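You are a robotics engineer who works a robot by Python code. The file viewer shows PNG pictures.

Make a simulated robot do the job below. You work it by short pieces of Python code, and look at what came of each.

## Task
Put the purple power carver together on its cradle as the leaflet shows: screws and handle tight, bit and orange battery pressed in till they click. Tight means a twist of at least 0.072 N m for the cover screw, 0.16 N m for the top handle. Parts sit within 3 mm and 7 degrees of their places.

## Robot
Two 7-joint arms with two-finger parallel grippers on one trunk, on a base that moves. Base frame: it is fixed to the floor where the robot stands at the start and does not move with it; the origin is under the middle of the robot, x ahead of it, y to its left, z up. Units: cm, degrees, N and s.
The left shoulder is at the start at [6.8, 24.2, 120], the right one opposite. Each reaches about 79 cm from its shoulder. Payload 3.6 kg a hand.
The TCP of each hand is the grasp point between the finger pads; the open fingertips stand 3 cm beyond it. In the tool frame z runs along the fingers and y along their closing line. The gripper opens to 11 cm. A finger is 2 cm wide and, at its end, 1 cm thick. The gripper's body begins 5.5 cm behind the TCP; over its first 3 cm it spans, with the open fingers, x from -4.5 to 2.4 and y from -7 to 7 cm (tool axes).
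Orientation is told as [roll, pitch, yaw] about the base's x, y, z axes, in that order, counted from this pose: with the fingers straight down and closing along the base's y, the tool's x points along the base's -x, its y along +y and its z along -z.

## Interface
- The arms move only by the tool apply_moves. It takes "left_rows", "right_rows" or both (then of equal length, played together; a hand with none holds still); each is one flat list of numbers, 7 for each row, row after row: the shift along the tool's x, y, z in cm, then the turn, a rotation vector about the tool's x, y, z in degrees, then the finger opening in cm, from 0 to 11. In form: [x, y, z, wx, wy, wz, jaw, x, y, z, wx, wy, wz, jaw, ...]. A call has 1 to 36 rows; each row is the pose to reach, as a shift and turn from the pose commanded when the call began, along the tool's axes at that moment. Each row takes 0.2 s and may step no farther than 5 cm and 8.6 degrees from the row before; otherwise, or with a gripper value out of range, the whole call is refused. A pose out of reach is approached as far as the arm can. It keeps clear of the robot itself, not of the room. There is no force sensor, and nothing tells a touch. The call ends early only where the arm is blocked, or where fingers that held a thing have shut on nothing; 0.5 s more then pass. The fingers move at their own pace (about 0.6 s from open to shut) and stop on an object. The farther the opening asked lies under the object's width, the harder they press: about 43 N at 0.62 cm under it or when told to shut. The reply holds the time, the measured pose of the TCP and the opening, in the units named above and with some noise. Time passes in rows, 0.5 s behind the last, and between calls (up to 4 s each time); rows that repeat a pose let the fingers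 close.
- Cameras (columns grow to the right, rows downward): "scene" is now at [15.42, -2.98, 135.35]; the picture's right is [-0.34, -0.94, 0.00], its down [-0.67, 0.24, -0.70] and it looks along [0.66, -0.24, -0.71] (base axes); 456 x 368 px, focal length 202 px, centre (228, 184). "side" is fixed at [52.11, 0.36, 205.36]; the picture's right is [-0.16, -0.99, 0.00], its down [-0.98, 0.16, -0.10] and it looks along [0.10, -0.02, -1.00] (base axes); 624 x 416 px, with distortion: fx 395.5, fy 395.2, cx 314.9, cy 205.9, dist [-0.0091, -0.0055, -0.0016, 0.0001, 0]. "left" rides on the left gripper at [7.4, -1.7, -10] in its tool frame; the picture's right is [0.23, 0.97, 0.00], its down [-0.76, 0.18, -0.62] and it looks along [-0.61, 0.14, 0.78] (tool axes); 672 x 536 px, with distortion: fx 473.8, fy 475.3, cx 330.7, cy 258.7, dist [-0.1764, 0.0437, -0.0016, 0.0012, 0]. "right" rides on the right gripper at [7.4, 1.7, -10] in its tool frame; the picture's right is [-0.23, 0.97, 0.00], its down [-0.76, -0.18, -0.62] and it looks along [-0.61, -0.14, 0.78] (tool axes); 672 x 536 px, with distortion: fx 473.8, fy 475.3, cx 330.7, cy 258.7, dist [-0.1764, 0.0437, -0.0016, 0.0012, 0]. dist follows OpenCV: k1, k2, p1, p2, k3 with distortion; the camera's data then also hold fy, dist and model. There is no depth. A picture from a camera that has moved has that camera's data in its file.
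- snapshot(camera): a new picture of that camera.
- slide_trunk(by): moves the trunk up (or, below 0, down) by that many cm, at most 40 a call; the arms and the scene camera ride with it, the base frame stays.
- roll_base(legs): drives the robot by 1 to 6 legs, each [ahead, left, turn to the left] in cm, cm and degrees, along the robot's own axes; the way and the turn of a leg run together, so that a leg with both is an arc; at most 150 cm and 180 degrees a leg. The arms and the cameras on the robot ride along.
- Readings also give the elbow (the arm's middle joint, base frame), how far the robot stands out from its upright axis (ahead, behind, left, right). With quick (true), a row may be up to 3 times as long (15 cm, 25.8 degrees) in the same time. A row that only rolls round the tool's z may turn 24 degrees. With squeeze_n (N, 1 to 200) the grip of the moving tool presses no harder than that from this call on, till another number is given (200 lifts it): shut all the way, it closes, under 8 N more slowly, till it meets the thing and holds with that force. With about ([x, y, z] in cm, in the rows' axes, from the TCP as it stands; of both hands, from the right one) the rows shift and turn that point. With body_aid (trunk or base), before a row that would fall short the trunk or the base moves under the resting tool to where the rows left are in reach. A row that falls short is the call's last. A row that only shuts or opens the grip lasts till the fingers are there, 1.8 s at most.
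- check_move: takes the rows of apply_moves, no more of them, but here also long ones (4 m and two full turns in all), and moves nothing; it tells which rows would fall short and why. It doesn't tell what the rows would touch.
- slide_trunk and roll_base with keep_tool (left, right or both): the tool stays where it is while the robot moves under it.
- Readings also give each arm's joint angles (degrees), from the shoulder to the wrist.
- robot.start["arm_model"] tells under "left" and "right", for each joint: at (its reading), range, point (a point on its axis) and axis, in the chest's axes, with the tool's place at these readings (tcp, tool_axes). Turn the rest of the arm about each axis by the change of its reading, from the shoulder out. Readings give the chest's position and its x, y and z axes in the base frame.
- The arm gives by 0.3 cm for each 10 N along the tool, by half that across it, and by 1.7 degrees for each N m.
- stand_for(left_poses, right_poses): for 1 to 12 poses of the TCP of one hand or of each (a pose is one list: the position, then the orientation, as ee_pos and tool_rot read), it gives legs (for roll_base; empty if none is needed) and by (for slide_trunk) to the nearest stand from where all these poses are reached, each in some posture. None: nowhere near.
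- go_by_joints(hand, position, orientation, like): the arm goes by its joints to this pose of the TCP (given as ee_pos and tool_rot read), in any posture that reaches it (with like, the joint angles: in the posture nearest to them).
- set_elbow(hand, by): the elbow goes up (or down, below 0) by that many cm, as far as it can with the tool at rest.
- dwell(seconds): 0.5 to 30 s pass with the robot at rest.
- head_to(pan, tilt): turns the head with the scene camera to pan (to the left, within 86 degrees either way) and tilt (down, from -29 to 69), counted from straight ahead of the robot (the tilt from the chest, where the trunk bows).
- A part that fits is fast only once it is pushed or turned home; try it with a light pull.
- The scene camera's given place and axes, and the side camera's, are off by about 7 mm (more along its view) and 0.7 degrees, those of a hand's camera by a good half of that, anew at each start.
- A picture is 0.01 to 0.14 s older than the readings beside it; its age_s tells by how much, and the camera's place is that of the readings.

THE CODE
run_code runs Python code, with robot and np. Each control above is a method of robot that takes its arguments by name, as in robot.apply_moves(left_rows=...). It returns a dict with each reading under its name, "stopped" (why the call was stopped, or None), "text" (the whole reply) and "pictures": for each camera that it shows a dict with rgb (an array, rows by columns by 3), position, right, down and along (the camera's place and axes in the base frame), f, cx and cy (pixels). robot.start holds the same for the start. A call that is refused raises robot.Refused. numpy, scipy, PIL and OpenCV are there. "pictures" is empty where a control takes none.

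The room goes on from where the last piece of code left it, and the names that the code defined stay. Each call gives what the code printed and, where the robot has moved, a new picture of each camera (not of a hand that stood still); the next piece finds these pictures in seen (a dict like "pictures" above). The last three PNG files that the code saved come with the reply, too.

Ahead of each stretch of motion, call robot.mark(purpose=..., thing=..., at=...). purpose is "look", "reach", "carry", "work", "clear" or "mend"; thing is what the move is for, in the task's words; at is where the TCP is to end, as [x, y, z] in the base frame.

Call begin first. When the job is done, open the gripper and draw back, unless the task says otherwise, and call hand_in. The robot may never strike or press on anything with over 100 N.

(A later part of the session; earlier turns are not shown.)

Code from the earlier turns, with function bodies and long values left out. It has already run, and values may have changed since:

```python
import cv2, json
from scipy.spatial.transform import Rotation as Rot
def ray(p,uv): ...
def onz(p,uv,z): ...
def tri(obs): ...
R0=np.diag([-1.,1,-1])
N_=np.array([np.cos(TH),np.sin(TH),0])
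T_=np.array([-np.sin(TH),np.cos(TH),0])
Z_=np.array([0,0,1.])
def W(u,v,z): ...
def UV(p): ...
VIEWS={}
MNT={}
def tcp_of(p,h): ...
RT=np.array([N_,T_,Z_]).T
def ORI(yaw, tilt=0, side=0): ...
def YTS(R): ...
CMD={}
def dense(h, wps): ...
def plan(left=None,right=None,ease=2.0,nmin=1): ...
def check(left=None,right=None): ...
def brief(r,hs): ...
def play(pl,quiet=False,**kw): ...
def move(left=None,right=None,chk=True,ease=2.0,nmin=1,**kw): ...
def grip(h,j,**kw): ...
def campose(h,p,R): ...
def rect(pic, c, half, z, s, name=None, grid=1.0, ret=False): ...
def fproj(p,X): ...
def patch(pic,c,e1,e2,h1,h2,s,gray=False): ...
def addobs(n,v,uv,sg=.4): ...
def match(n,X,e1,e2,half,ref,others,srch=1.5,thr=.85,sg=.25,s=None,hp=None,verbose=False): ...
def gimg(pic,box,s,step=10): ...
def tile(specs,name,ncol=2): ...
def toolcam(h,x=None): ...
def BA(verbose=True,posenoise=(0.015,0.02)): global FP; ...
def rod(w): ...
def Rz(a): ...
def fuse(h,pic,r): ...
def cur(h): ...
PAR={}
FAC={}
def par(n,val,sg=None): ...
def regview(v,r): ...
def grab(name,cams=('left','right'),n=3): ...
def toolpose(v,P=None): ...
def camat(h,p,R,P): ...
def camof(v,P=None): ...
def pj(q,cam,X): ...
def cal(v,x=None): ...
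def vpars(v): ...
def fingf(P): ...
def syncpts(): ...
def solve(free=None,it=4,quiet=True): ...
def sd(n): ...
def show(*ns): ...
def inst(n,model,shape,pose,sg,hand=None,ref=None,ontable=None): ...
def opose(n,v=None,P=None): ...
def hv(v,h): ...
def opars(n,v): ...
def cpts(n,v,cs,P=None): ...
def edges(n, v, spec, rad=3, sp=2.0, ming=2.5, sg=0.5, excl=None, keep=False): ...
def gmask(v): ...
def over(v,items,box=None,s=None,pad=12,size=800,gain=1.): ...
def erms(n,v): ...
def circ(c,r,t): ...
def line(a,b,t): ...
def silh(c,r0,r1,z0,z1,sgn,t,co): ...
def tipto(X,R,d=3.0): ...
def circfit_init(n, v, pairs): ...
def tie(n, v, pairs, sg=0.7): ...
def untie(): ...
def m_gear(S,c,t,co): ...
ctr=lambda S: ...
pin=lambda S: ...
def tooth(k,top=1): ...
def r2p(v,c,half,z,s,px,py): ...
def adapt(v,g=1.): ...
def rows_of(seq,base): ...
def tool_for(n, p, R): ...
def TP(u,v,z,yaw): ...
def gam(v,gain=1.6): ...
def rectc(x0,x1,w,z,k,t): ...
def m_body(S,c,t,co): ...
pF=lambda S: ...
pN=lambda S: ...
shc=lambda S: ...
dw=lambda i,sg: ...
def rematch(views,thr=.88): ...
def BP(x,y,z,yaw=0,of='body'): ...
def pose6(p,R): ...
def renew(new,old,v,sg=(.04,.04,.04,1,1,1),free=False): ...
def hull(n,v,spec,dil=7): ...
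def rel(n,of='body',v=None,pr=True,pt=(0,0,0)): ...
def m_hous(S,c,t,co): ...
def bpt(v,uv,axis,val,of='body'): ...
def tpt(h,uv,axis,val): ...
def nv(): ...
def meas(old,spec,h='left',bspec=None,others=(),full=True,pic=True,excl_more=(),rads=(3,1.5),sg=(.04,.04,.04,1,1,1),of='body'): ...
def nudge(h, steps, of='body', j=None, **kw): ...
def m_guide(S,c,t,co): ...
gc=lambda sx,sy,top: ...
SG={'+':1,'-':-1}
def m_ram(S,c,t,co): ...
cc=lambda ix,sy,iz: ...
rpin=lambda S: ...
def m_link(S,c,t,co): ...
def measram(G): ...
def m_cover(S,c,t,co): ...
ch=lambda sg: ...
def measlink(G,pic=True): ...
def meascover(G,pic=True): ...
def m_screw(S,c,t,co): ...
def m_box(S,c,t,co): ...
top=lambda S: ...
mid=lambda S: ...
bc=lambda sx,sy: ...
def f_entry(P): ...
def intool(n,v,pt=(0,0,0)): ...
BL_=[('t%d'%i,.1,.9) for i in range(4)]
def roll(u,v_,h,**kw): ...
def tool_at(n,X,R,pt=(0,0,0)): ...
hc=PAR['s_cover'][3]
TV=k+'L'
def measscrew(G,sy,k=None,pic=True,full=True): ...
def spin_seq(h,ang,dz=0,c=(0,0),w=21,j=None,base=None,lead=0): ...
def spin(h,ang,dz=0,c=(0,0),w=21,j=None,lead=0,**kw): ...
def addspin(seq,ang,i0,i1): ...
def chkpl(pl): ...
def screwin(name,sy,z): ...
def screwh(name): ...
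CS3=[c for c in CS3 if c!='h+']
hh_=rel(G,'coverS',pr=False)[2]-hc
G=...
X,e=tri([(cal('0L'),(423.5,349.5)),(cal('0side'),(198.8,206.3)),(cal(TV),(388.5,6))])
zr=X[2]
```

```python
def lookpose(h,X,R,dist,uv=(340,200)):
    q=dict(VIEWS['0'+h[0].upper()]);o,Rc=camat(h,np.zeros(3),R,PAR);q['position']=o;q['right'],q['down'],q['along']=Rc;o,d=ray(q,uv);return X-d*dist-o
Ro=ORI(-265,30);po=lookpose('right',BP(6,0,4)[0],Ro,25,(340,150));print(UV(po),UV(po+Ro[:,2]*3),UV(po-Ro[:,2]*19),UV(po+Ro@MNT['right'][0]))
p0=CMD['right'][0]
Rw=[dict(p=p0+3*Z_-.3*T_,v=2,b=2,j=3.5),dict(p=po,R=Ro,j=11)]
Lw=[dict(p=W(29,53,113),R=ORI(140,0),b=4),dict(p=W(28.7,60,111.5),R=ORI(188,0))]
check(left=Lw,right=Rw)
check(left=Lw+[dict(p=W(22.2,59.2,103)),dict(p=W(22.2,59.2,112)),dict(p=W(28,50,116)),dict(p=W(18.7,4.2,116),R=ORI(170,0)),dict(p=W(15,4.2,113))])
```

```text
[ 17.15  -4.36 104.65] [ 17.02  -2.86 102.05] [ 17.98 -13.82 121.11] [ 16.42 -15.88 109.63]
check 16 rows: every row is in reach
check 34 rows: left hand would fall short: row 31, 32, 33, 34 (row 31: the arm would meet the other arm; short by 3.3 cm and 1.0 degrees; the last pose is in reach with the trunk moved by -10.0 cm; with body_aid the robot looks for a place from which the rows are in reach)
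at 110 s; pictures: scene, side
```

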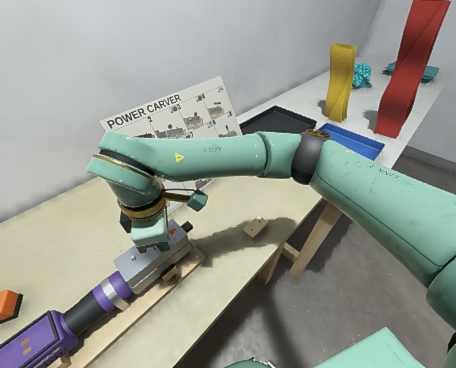

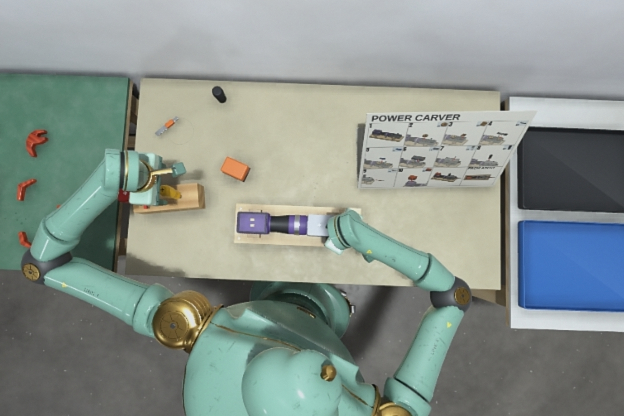

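```python
Ro=ORI(-265,36);po=lookpose('right',BP(6,0,4)[0],Ro,27,(340,150));print(UV(po))
Rw=[dict(p=p0+3*Z_-.3*T_,v=2,b=2,j=3.5),dict(p=po,R=Ro,j=11)]
assert check(left=Lw,right=Rw)
robot.mark(purpose='clear',thing='second cover screw',at=list(po))
grip('right',2.2,quiet=True)
robot.mark(purpose='reach',thing='red powered screwdriver',at=list(W(22.2,59.2,103)))
move(left=Lw,right=Rw)
k=nv();grab(k);DV=k+'L';OV=k+'R'
```

```text
[ 17.21  -7.02 104.67]
check 16 rows: every row is in reach
check 16 rows: every row is in reach
t 113.8 stopped None chest z 120.28
  NOTE left joints allow a turn about the tool's z of [160.0, -210.0]
  NOTE right joints allow a turn about the tool's z of [110.0, -260.0]
  left uvz [ 28.75  60.11 111.42] yts [-171.94   -0.22    0.03] err [ 0.05  0.11 -0.08] rerr [ 0.   -0.23  0.06] w 6.97 q [95.7, 104.7, -69.3, 103.3, -137.7, 138.2, -20.6] elbow [  2.38  68.35 121.02]
  right uvz [ 17.19  -7.02 104.76] yts [94.91 35.93  0.12] err [-0.02  0.    0.09] rerr [-0.07  0.09 -0.02] w 10.78 q [75.9, 30.6, -58.3, 93.6, -113.7, 113.5, 84.4] elbow [ -6.78 -29.43 110.85]
at 114 s; pictures: scene, right, left, side
```

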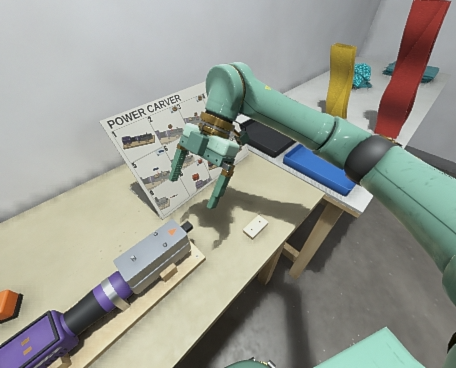

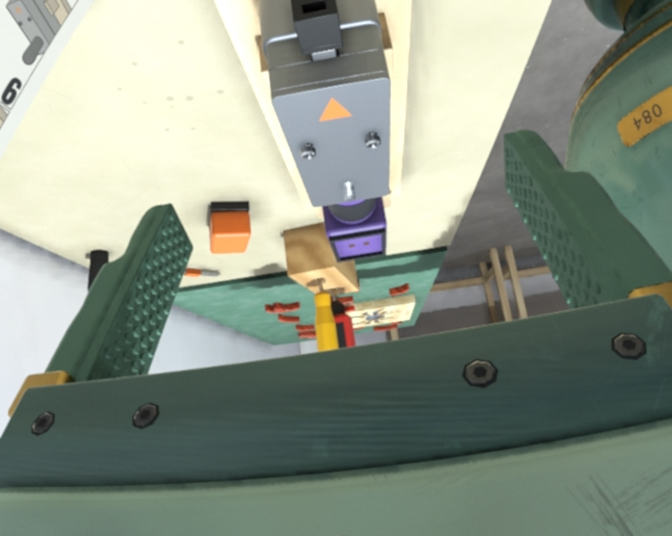

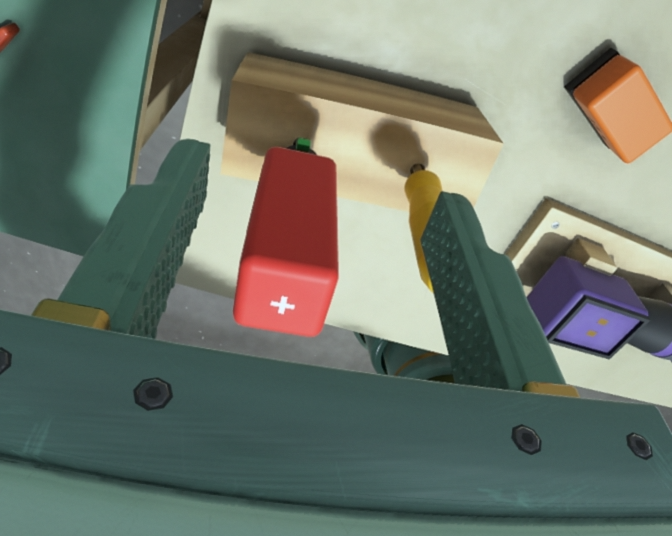

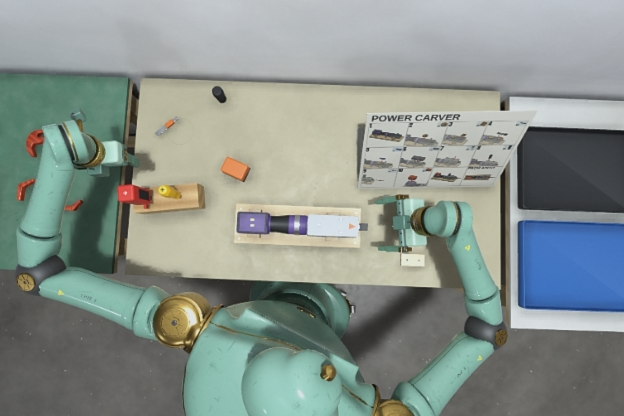

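```python
tile([(gam(DV,1.6),(255,120,350,190),10),(gam(OV,1.3),(290,115,395,175),9),(gam(OV,1.5),(300,270,370,360),8),(gam(DV,1.3),(395,150,455,200),12)],'w9.png')
```

```text
at 114 s; pictures: w9.png
```

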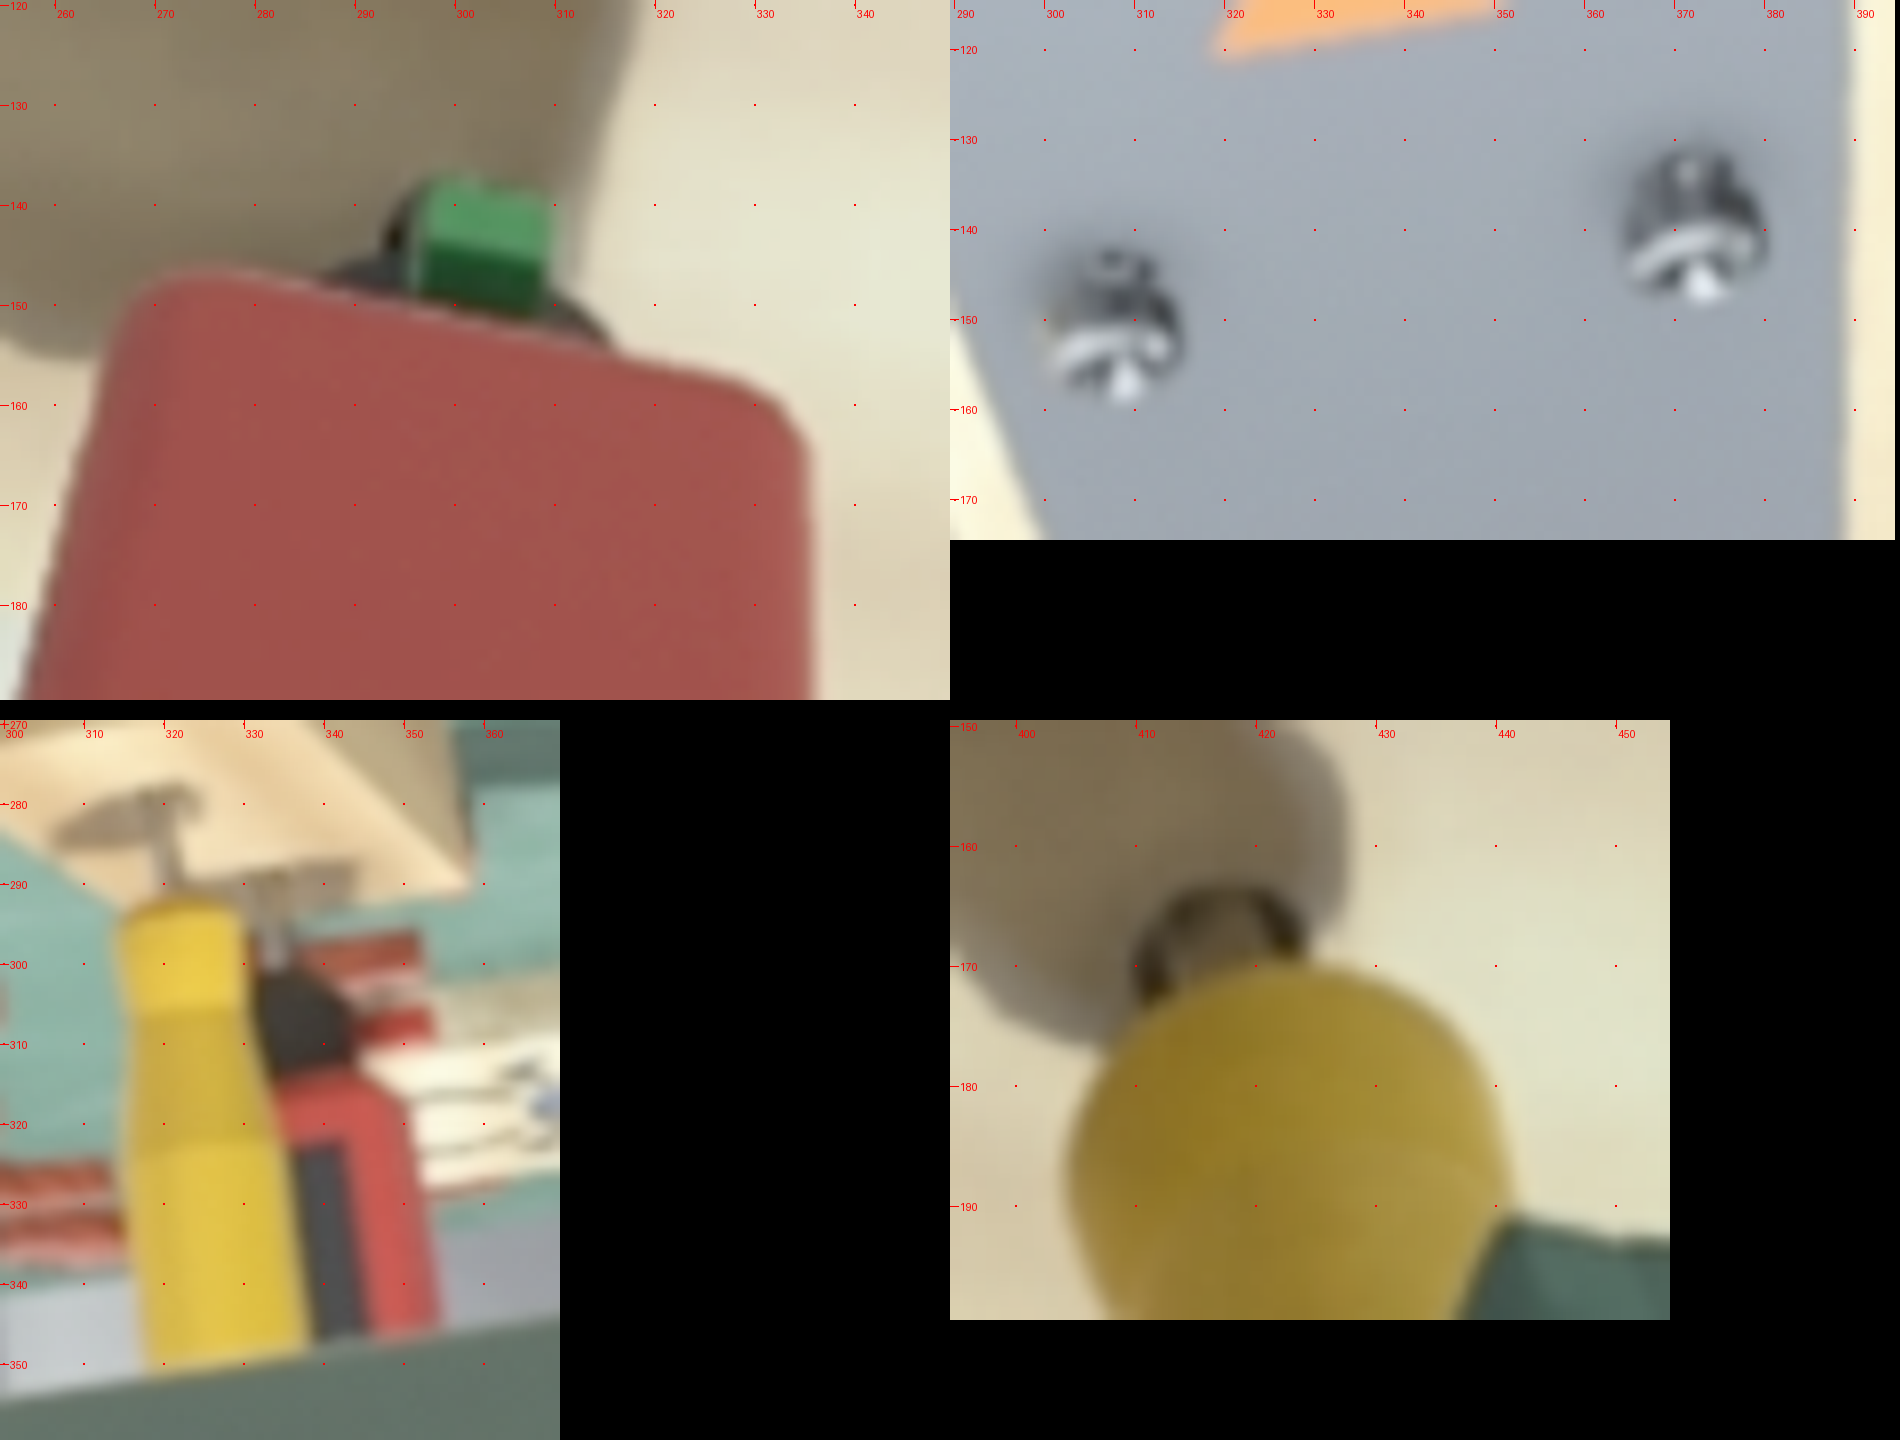

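```python
def m_drv(S,c,t,co):
    a,b,r,Lb,ca,cw,pw,pz0,pz1,Lt,rb=S
    if c[0]=='s':  # outline of a rounded upright corner: s<sx><sy><side>
        return silh((SG[c[1]]*(a-r),SG[c[2]]*(b-r)),r,r,-Lb+1,-1,SG[c[3]],t,co)
    if c[0]=='c':
        M=Rz(90*int(c[1]));P_={'a':((cw,-cw,0),(ca,-cw,0)),'b':((ca,-cw,0),(ca,cw,0)),'c':((ca,cw,0),(cw,cw,0))}[c[2]];return line(*P_,t)@M.T
    if c[0]=='p':
        y=SG[c[1]]*(b+.02);P_=[(-pw,y,pz0),(pw,y,pz0),(pw,y,pz1),(-pw,y,pz1)];k=int(c[2]);return line(P_[k],P_[(k+1)%4],t)
    if c[0]=='b': return silh((0,0),rb,rb,-Lt+1,-15,SG[c[1]],t,co)
    if c=='axis': return line((0,0,-Lt),(0,0,-Lt+1),t)
par('s_drv',[2.1,2.1,.6,10.5,.5,.12,1.25,-9.4,-2.7,22,.28],[.3,.3,.2,.5,.1,.05,.2,.5,.5,2,.1])
inst('drv0',m_drv,'s_drv',[22.1,59.2,106.8,8,.5,-1],[1,1,1,10,3,3])
tie('drv0',DV,[((0,0,0),(282.8,305))],.3);tie('drv0','0side',[((0,0,0),(124.7,192.5))],.4)
pd=lambda sx,iz:(lambda S:(sx*S[6],-S[1]-.02,S[7+iz]))
tie('drv0',TV,[((0,0,0),(310,359.3)),(pd(1,1),(289,285.3)),(pd(-1,1),(339,288.5)),(pd(1,0),(295,216.5)),(pd(-1,0),(336.5,219.5))],.4)
for k_ in[k_ for k_ in FAC if k_[0]=='tmp']: FAC[('tie',)+k_[1:]]=FAC.pop(k_)
solve(['o_drv0','s_drv'],it=6);show('o_drv0','s_drv')
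def dsil(n,v):
    p,R=opose(n,v);co=R.T@(camof(v)[0]-p);S=PAR['s_drv'];out=[]
    for sd_ in'+-':
        best=None
        for sx in'+-':
            for sy in'+-':
                X=m_drv(S,'s'+sx+sy+sd_,np.array([.5]),co)[0];d=X[:2]-co[:2];ang=np.arctan2(np.cross(np.r_[-co[:2],0],np.r_[d,0])[2],-co[:2]@d)*-SG[sd_]
                if best is None or ang>best[0]: best=(ang,'s'+sx+sy+sd_)
        out.append(best[1])
    return out
CR=[('c%d%s'%(i,c_),.25,.75) for i in range(4) for c_ in'abc']
par('s_rack',[9.9,3.5,7.],1);inst('rack',m_box,'s_rack',[22.85,55.4,84.02,98],[1,1,1,5,1e-4,1e-4],ontable=0)
rc=lambda sx,sy,t_=1:(lambda S:(sx*S[0],sy*S[1],S[2]*t_))
tie('rack',DV,[(rc(-1,-1),(503,143.5)),(rc(1,-1),(231,79.5)),(rc(1,1),(222,174.5)),(rc(1,-1,0),(247,53)),(rc(-1,-1,0),(471,93))],1);tie('rack',TV,[(rc(-1,1),(388.5,6)),(rc(1,-1),(267.3,247))],1)
solve(['o_rack','s_rack']);untie()
RK=[('t%d'%i,.08,.92) for i in range(4)]
def colmask(v):
    a=VIEWS[v]['rgb'].astype(float);m=(a[...,0]>1.9*a[...,1])|((a[...,0]>2.2*a[...,2])&(a[...,1]>1.9*a[...,2])&(a[...,0]>70));return cv2.dilate(cv2.morphologyEx(m.astype(np.uint8),cv2.MORPH_OPEN,np.ones((5,5))),np.ones((9,9)))>0
for rad in(4,2,1.3):
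    edges('drv0',DV,dsil('drv0',DV)+(CR if rad<3 else []),rad=rad);edges('drv0',TV,dsil('drv0',TV)+[('p-%d'%i,.1,.9) for i in range(4)],rad=rad)
    edges('rack',DV,RK+[('b3',.08,.92)],rad=min(rad,2.5),excl=colmask(DV),sg=.8);edges('rack',TV,[RK[1],RK[3]],rad=min(rad,2.5),excl=colmask(TV),sg=.8);edges('rack','0L',[RK[1],RK[2],('b1',.08,.92)],rad=min(rad,2),sg=.8)
    solve(['o_drv0','s_drv','o_rack','s_rack','dv_'+DV,'dv_'+TV])
screwin('sF0',1,.22);screwin('sN0',-1,.22);CS4=[c for c in CS3 if c!='h-'];rematch([OV])
SO=['h+','h-',('und',.1,.9),('far',.1,.9)]
for rad in(2,1.3):
    edges('coverS',OV,CS4,rad=rad);solve(['dv_'+OV])
solve(it=3);show('o_drv0','s_drv','o_rack','s_rack')
print('bit at rack top',rel('drv0','rack',pt=(0,0,-15.8))[:3],'yellow hole',bpt(DV,(417.2,169.7),2,PAR['s_rack'][2],'rack'),'red hole edge',bpt(DV,(292.7,143.5),2,PAR['s_rack'][2],'rack'))
tile([over(DV,['drv0','rack'],size=1100,gain=1.3),over(OV,[('sF0',SO),('sN0',SO)],size=900)],'x1.png')
```

```text
o_drv0 [ 22.069  59.406 106.58    7.634   0.291  -0.417] sd [0.015 0.012 0.018 0.552 1.626 0.355]
s_drv [ 2.1    2.194  0.6   10.5    0.5    0.12   1.293 -9.338 -2.934 22.     0.28 ] sd [0.3   0.208 0.2   0.5   0.1   0.05  0.02  0.358 0.221 2.    0.1  ]
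tab0 ['50R'] tab1 ['50R'] tab2 ['50R'] tab4 ['50R'] tab5 ['50R'] tab6 ['50R'] tab7 ['50R'] 
o_drv0 [ 22.07   59.392 106.608   8.422   0.049  -0.381] sd [0.03  0.029 0.033 0.232 0.08  0.092]
s_drv [ 2.046  2.08   0.494 10.501  0.518  0.132  1.295 -9.478 -3.049 22.     0.28 ] sd [0.011 0.013 0.092 0.5   0.007 0.005 0.005 0.053 0.034 2.    0.1  ]
o_rack [22.836 55.172 84.007 97.896  0.     0.   ] sd [0.028 0.031 0.014 0.054 0.    0.   ]
s_rack [9.51  3.509 6.963] sd [0.012 0.005 0.021]
drv0 in rack xyz,yaw,rx,ry [  4.285   0.073   6.801 -89.474  -0.384   0.004] sd [0.019 0.017 0.033 0.232 0.094 0.077]
bit at rack top [4.28 0.07 6.8 ] yellow hole [-4.25  0.01  6.96] red hole edge [4.79 0.06 6.96]
at 114 s; pictures: none, as the robot has not moved
```

```python
adapt(DV);adapt(OV)
p_,R_=opose('drv0');Rd=R_@Rz(180)@R0;pd_=p_+R_@np.array([0,0,-3.7]);print(YTS(Rd))
move(left=[dict(p=pd_+4.5*Z_+.8*N_,R=Rd,b=3,v=3),dict(p=pd_,j=5.8,v=2)],quiet=True)
grip('left',0,squeeze_n=200)
k=nv();grab(k,('left',));v0=k+'L';D='drv@'+k;DGRASP=v0
inst(D,m_drv,'s_drv',PAR['o_drv0'],[.2,.2,.02,2,.6,.6],hand='left',ref=v0)
p0=CMD['left'][0]
robot.mark(purpose='carry',thing='red powered screwdriver',at=list(BP(6,1.85,23)[0]))
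move(left=[dict(p=p0-Rd[:,2]*9,v=2.2)],chk=False)
k=nv();grab(k);v=k+'L'
```

```text
[-171.58   -0.38    0.01]
check 7 rows: every row is in reach
t 117.3 stopped None chest z 120.3
  NOTE left joints allow a turn about the tool's z of [180.0, -200.0]
  left uvz [ 22.22  59.33 102.78] yts [-171.53   -0.34    0.01] err [ 0.13 -0.06 -0.13] rerr [-0.01  0.04  0.05] w 4.19 q [105.8, 118.9, -91.2, 121.0, -131.1, 119.4, -5.5] elbow [ -4.8   69.4  118.09]
t 119.7 stopped None chest z 120.37
  NOTE left joints allow a turn about the tool's z of [170.0, -200.0]
  left uvz [ 22.03  59.45 111.94] yts [-171.47   -0.13   -0.06] err [-0.    0.06  0.03] rerr [0.03 0.26 0.11] w 4.19 q [96.3, 115.9, -68.1, 117.2, -132.4, 138.2, -16.7] elbow [ -3.45  69.41 121.62]
at 120 s; pictures: scene, left, side
```

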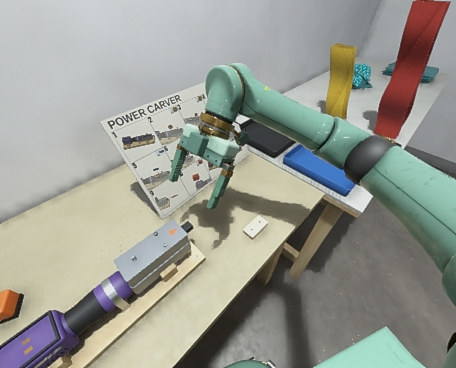

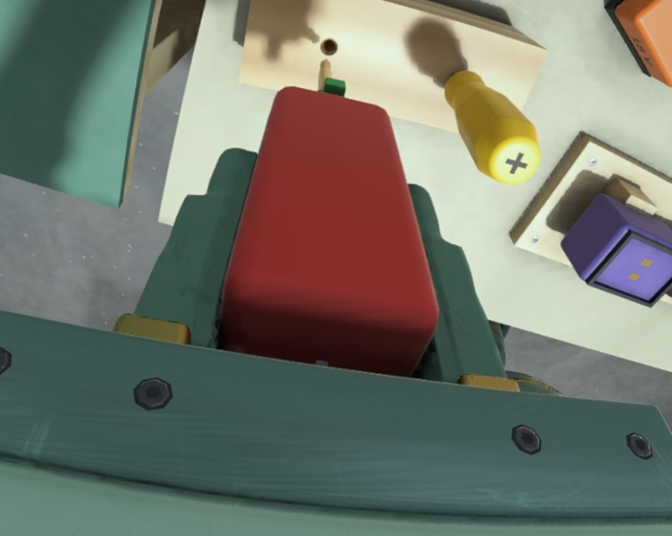

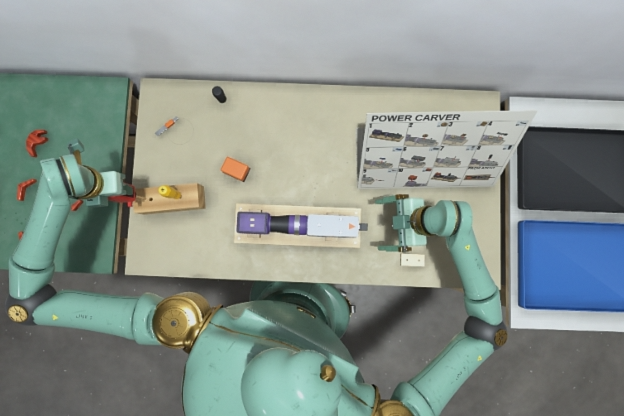

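```python
DOUT=v
for rad in(3,1.5):
    edges('rack',v,RK,rad=rad,excl=colmask(v),sg=.8);edges('rack',v0,RK,rad=rad,excl=colmask(v0),sg=.8);solve(['dv_'+v,'dv_'+v0])
print(PAR['dv_'+v],PAR['dv_'+v0],erms('rack',v));print('hole',bpt(v,(329.7,46),2,PAR['s_rack'][2],'rack'))
print('tip',tpt('left',(326.5,60),0,0))
tile([(gam(v,1.3),(305,30,360,100),12),over(v,[(D,dsil(D,v))],size=800)],'x2.png')
Rv=ORI(167,0)
for z in(115,117): check(left=[dict(p=W(31,57,z-1),b=5),dict(p=W(31,44,z),R=ORI(180,0),b=6),dict(p=W(18.75,4.2,z),R=Rv),dict(p=W(18.75,4.2,112)),dict(p=W(15,4.2,112))])
```

```text
[-0.02  0.05 -0.01  0.01  0.01 -0.1 ] [-0.04  0.04 -0.04  0.02  0.01 -0.03] rack/52L n=174 med=0.10
hole [ 4.19 -0.01  6.96]
tip [ 0.    0.09 18.31]
check 19 rows: every row is in reach
check 19 rows: every row is in reach
at 120 s; pictures: scene, side, x2.png
```

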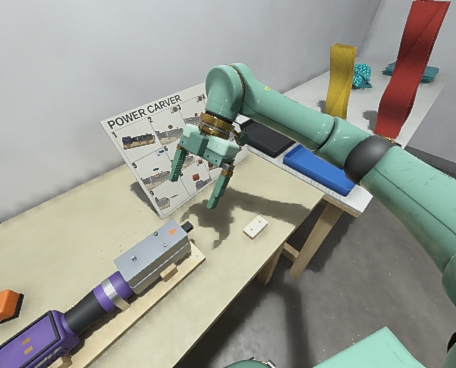

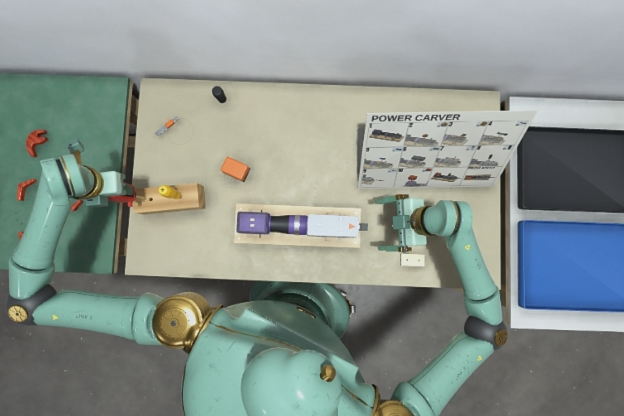

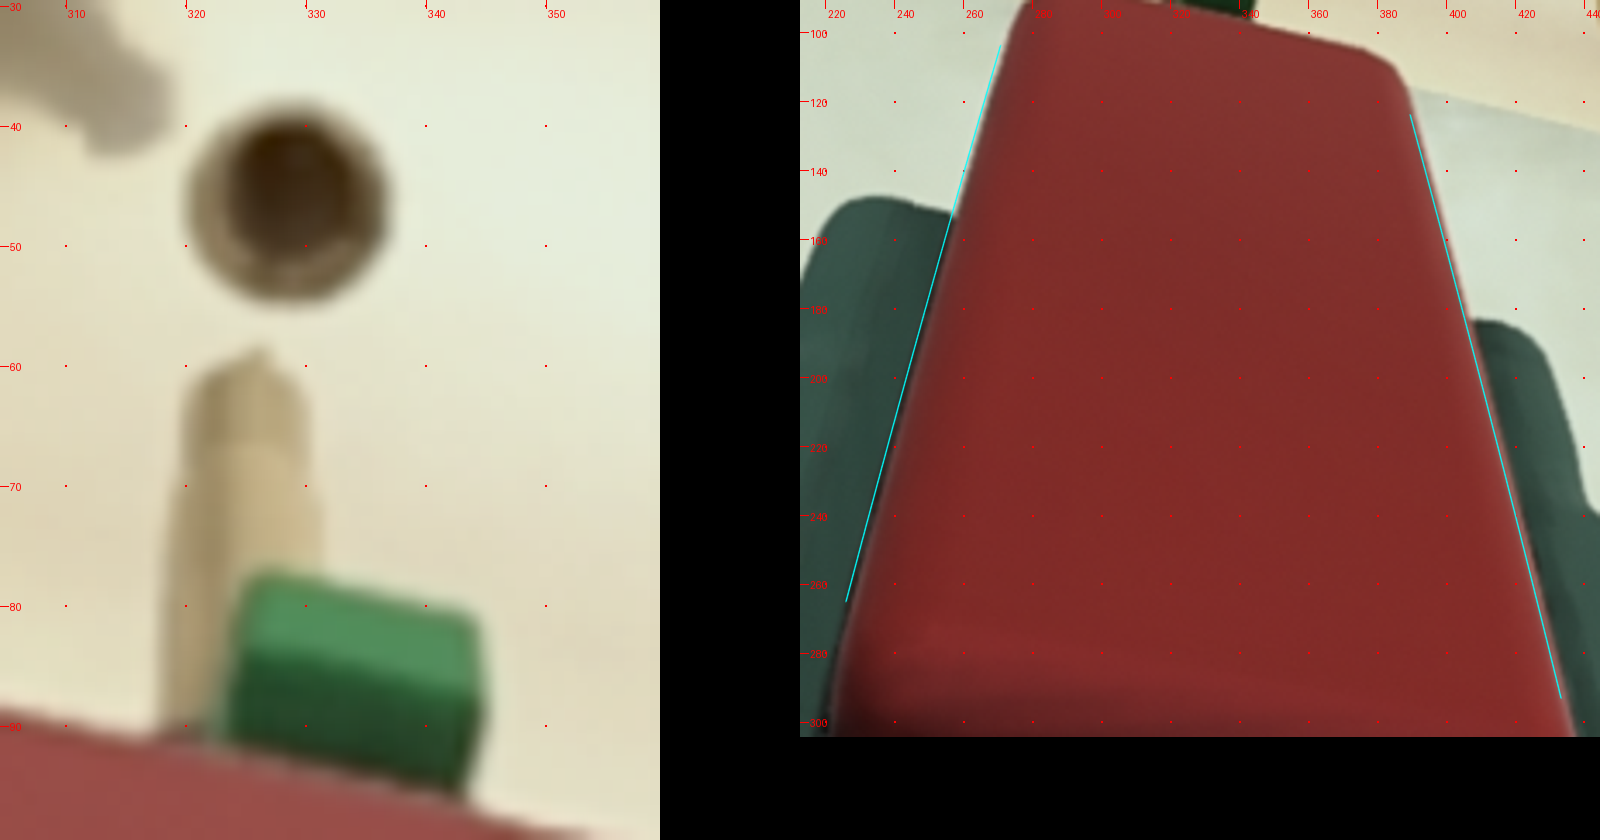

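```python
print('hole',bpt(v,(328.6,46.5),2,PAR['s_rack'][2],'rack'))
X=BP(6,1.85,hc+.65+1.4)[0];pv=X+18.3*Z_-Rv[:,1]*.08
move(left=[dict(p=W(31.5,57,114),b=5),dict(p=W(31.5,43,117),R=ORI(180,0),b=6),dict(p=pv+2.5*Z_,R=Rv,b=2.5),dict(p=pv,v=1.5)])
k=nv();grab(k);v=k+'L';vr=k+'R'
tile([(gam(v,1.3),(295,20,365,100),11),(gam(vr,1.3),(280,135,350,215),11)],'x3.png')
```

```text
hole [4.25 0.03 6.96]
check 19 rows: every row is in reach
t 124.0 stopped None chest z 120.28
  NOTE left joints allow a turn about the tool's z of [220.0, -150.0]
  left uvz [ 18.74   4.26 115.31] yts [166.89   0.28   0.14] err [0.06 0.   0.05] rerr [-0.07  0.3  -0.1 ] w 4.19 q [104.9, 16.0, -72.3, 97.3, -132.9, 138.8, 42.4] elbow [ 24.45  30.9  124.83]
at 124 s; pictures: scene, left, side, x3.png
```

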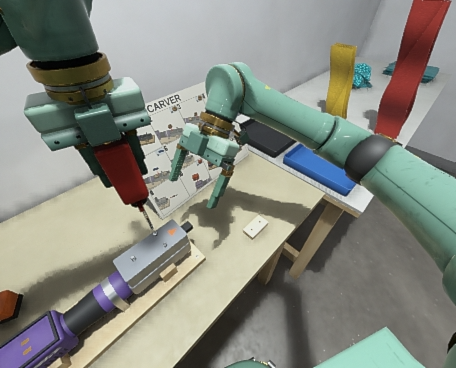

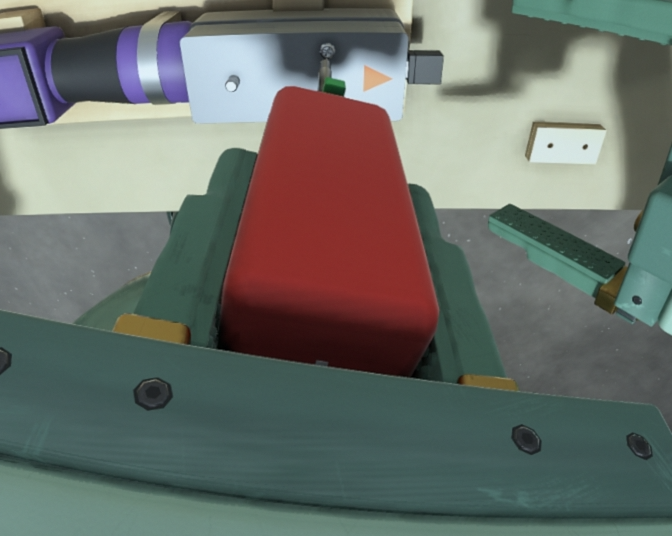

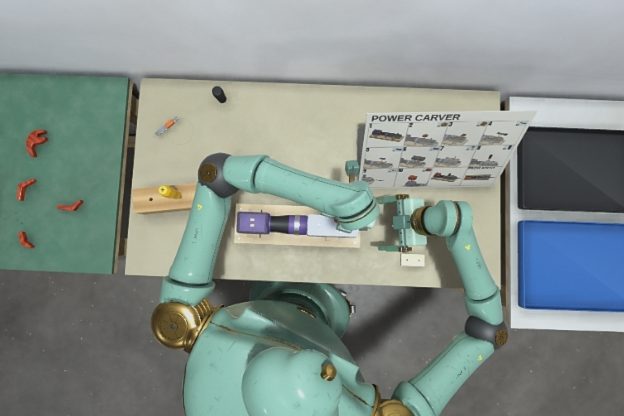

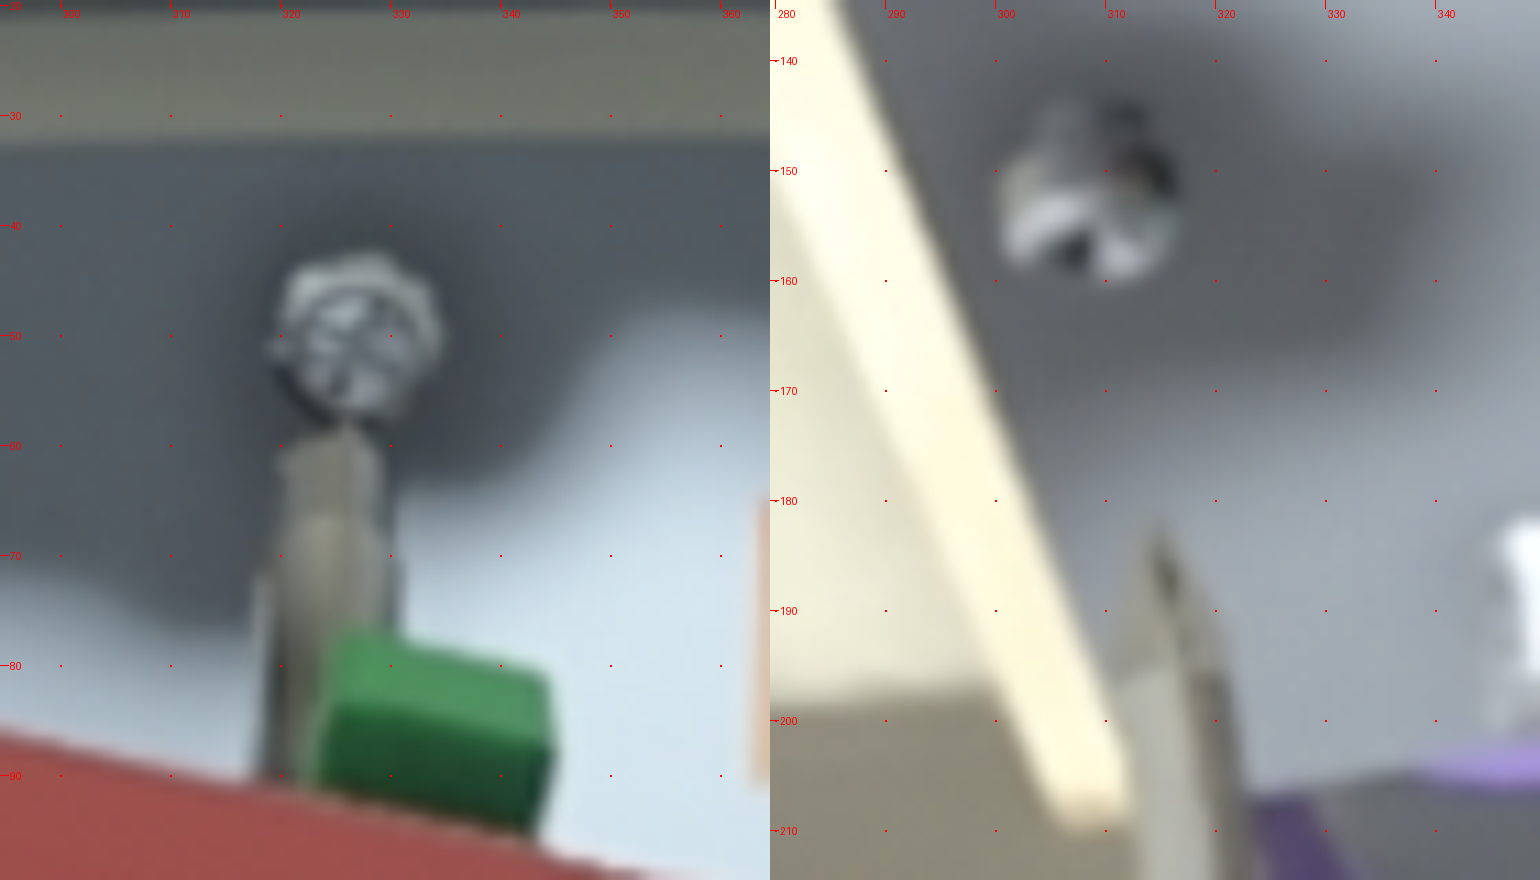

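```python
def alignviews(v,vr):
    rematch([vr])
    for rad in(2.5,1.3):
        edges('coverS',v,CS4,rad=rad,excl=colmask(v));edges('coverS',vr,CS4,rad=rad,excl=colmask(vr));edges('block',v,BL_,rad=rad,sg=1.);solve(['dv_'+v,'dv_'+vr])
alignviews(v,vr)
X,e=tri([(cal(v),(326.2,58.3)),(cal(vr),(314.7,181.8))]);pb,Rb=opose('body');print(Rb.T@(X-pb)-[6,1.85,hc],e)
pt_,Rt=toolpose(v);TIP=Rt.T@(X-pt_);print('tip in tool',TIP,PAR['dv_'+v],PAR['dv_'+vr])
X2,e=tri([(cal(v),(326.7,50.7)),(cal(vr),(308.7,155.8))]);print('head',Rb.T@(X2-pb)-[6,1.85,hc],e)
for sd_ in dsil(D,vr): print(sd_)
tile([over(vr,[(D,dsil(D,vr)+['b+','b-'])],size=1000,box=(230,130,430,380))],'x4.png')
```

```text
tab0 ['53R'] tab1 ['53R'] tab2 ['53R'] tab5 ['53R'] tab6 ['53R'] tab7 ['53R'] 
[-0.04 -0.07  2.2 ] [0.06, 0.06]
tip in tool [ 0.06  0.05 18.17] [-0.09  0.03 -0.02  0.09  0.04  0.05] [-0.02 -0.03 -0.   -0.12 -0.01  0.03]
head [-0.    0.01  0.59] [0.0, 0.0]
s+++
s---
at 124 s; pictures: x4.png
```

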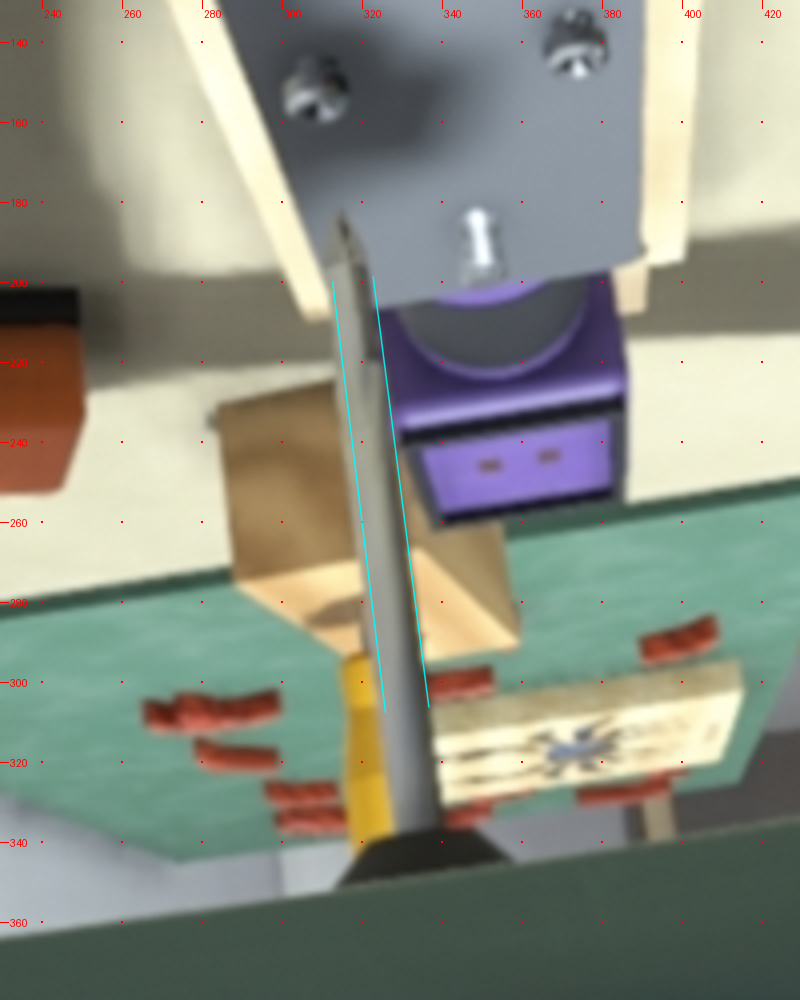

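```python
X,e=tri([(cal(v),(325.2,60.3)),(cal(vr),(314.7,181.8))]);d=Rb.T@(X-pb)-[6,1.85,hc];print(d,e);TIP=Rt.T@(X-pt_);print(TIP)
def drvlook(sy,box=None,n=4):
    k=nv();grab(k,n=n);v=k+'L';vr=k+'R';alignviews(v,vr);pt_,Rt=toolpose(v);pb,Rb=opose('body')
    print(k,'tip',Rb.T@(pt_+Rt@TIP-pb)-[6,sy*1.85,hc],'tool-cmd',RT.T@(pt_-CMD['left'][0]),'rot',np.round(RT.T@np.degrees(Rot.from_matrix(Rt@CMD['left'][1].T).as_rotvec()),3))
    return k
def scrop(k,sy,s=14,hts=(0,.22)):
    vr=k+'R';u=fproj(cal(vr),BP(6,sy*1.85,hc+.6)[0])[0];box=(int(u[0])-18,int(u[1])-20,int(u[0])+20,int(u[1])+32);im=np.array(gimg(gam(vr,1.3),box,s))
    for h_,col in zip(hts,[(0,255,0),(0,255,255)]):
        P_=fproj(cal(vr),circ(BP(6,sy*1.85,hc-.02+h_+.43)[0],.39,np.linspace(0,1,60)));cv2.polylines(im,[np.round(((P_-box[:2]+.5)*s-.5)*16).astype(np.int32)],False,col,1,cv2.LINE_AA,4)
    return im
K0=k
robot.mark(purpose='work',thing='far cover screw',at=list(CMD['left'][0]-2.2*Z_))
c_=-.85*d[:2]
nudge('left',[(*(c_*.6),-.4),(*c_,-1.1),(*c_,-1.5),(*c_,.5-d[2])])
k=drvlook(1);tile([scrop(K0,1),scrop(k,1),(gam(k+'L',1.3),(305,35,345,85),14)],'v%s.png'%k,3)
```

```text
[-0.08 -0.13  2.2 ] [0.0, 0.0]
[-0.    0.01 18.17]
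t 125.4 stopped None chest z 120.28
  NOTE left joints allow a turn about the tool's z of [230.0, -150.0]
  left uvz [ 18.72   4.21 113.66] yts [166.87   0.29   0.17] err [-0.07  0.02  0.09] rerr [-0.1   0.33 -0.12] w 4.19 q [102.7, 16.2, -72.8, 98.5, -133.8, 137.2, 43.8] elbow [ 24.87  31.09 123.87]
tab0 ['54R'] tab1 ['54R'] tab2 ['54R'] tab5 ['54R'] tab6 ['54R'] tab7 ['54R'] 
54 tip [ 0.   -0.07  0.47] tool-cmd [-0.09 -0.   -0.01] rot [ 0.01  0.33 -0.04]
at 125 s; pictures: scene, left, side, v54.png
```

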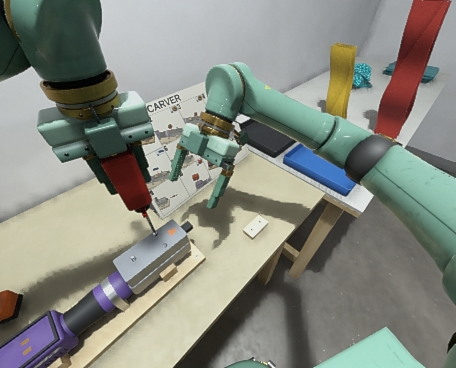

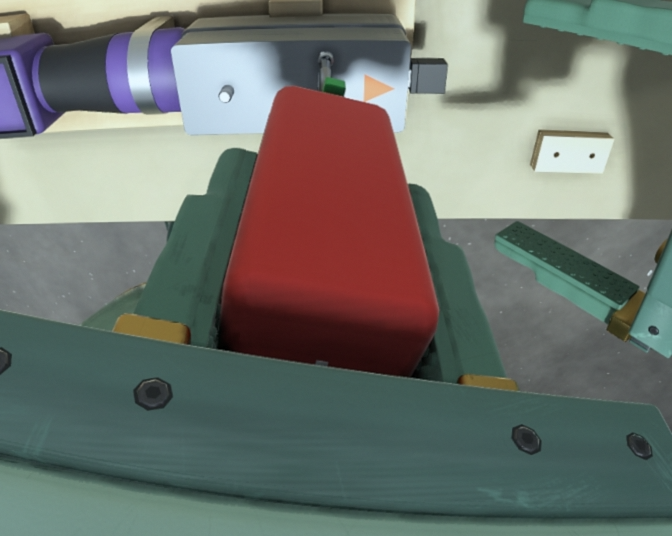

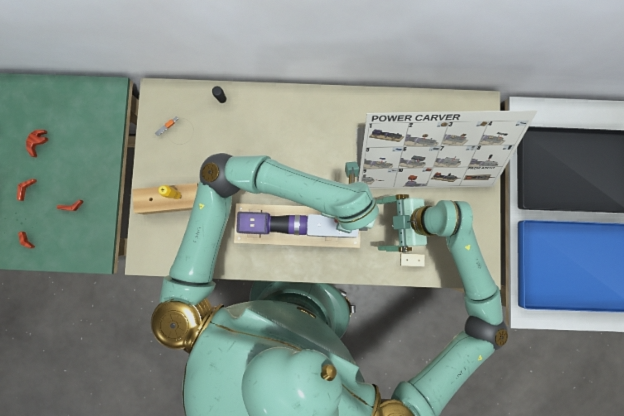

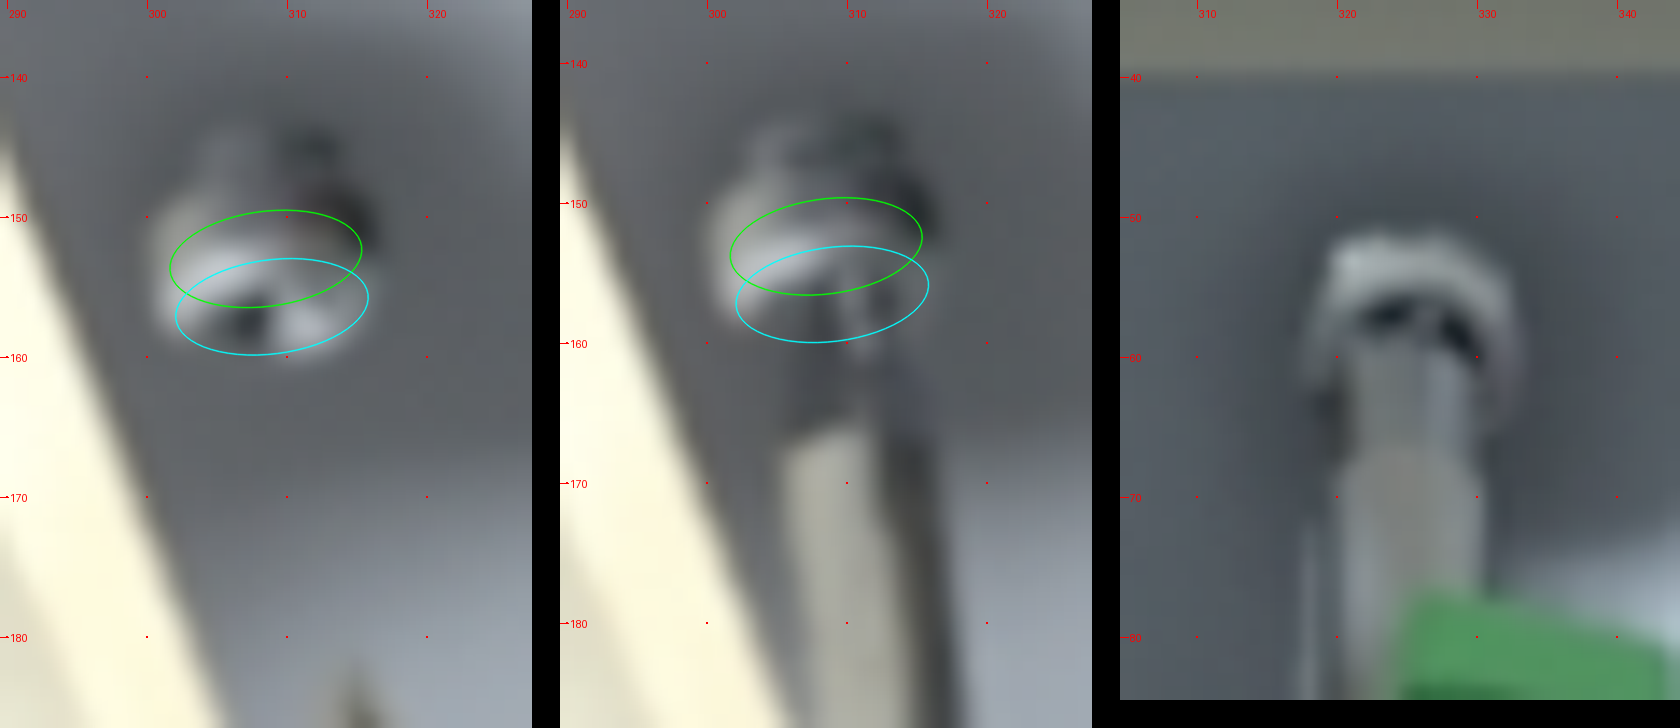

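```python
K1=k
nudge('left',[(0,.05,-.15),(0,.05,-.4),(0,.05,-.65),(0,.05,-.85),(0,.05,-.9),(0,.05,-.92),(0,.05,-.94),(0,.05,-.95)])
k=drvlook(1);tile([scrop(K1,1),scrop(k,1),(gam(k+'L',1.3),(305,35,345,85),14)],'v%s.png'%k,3)
```

```text
t 127.1 stopped None chest z 120.27
  NOTE left joints allow a turn about the tool's z of [230.0, -140.0]
  left uvz [ 18.64   4.17 113.41] yts [166.96   0.06  -0.2 ] err [-0.19 -0.02  0.8 ] rerr [ 0.21  0.01 -0.04] w 4.19 q [102.6, 16.0, -73.2, 98.4, -134.0, 137.0, 44.0] elbow [ 24.89  30.69 123.89]
tab0 ['55R'] tab1 ['55R'] tab5 ['55R'] tab6 ['55R'] tab7 ['55R'] 
55 tip [ 0.04 -0.03  0.11] tool-cmd [-0.18 -0.13  0.58] rot [0.3  0.08 0.14]
at 130 s; pictures: scene, left, side, v55.png
```

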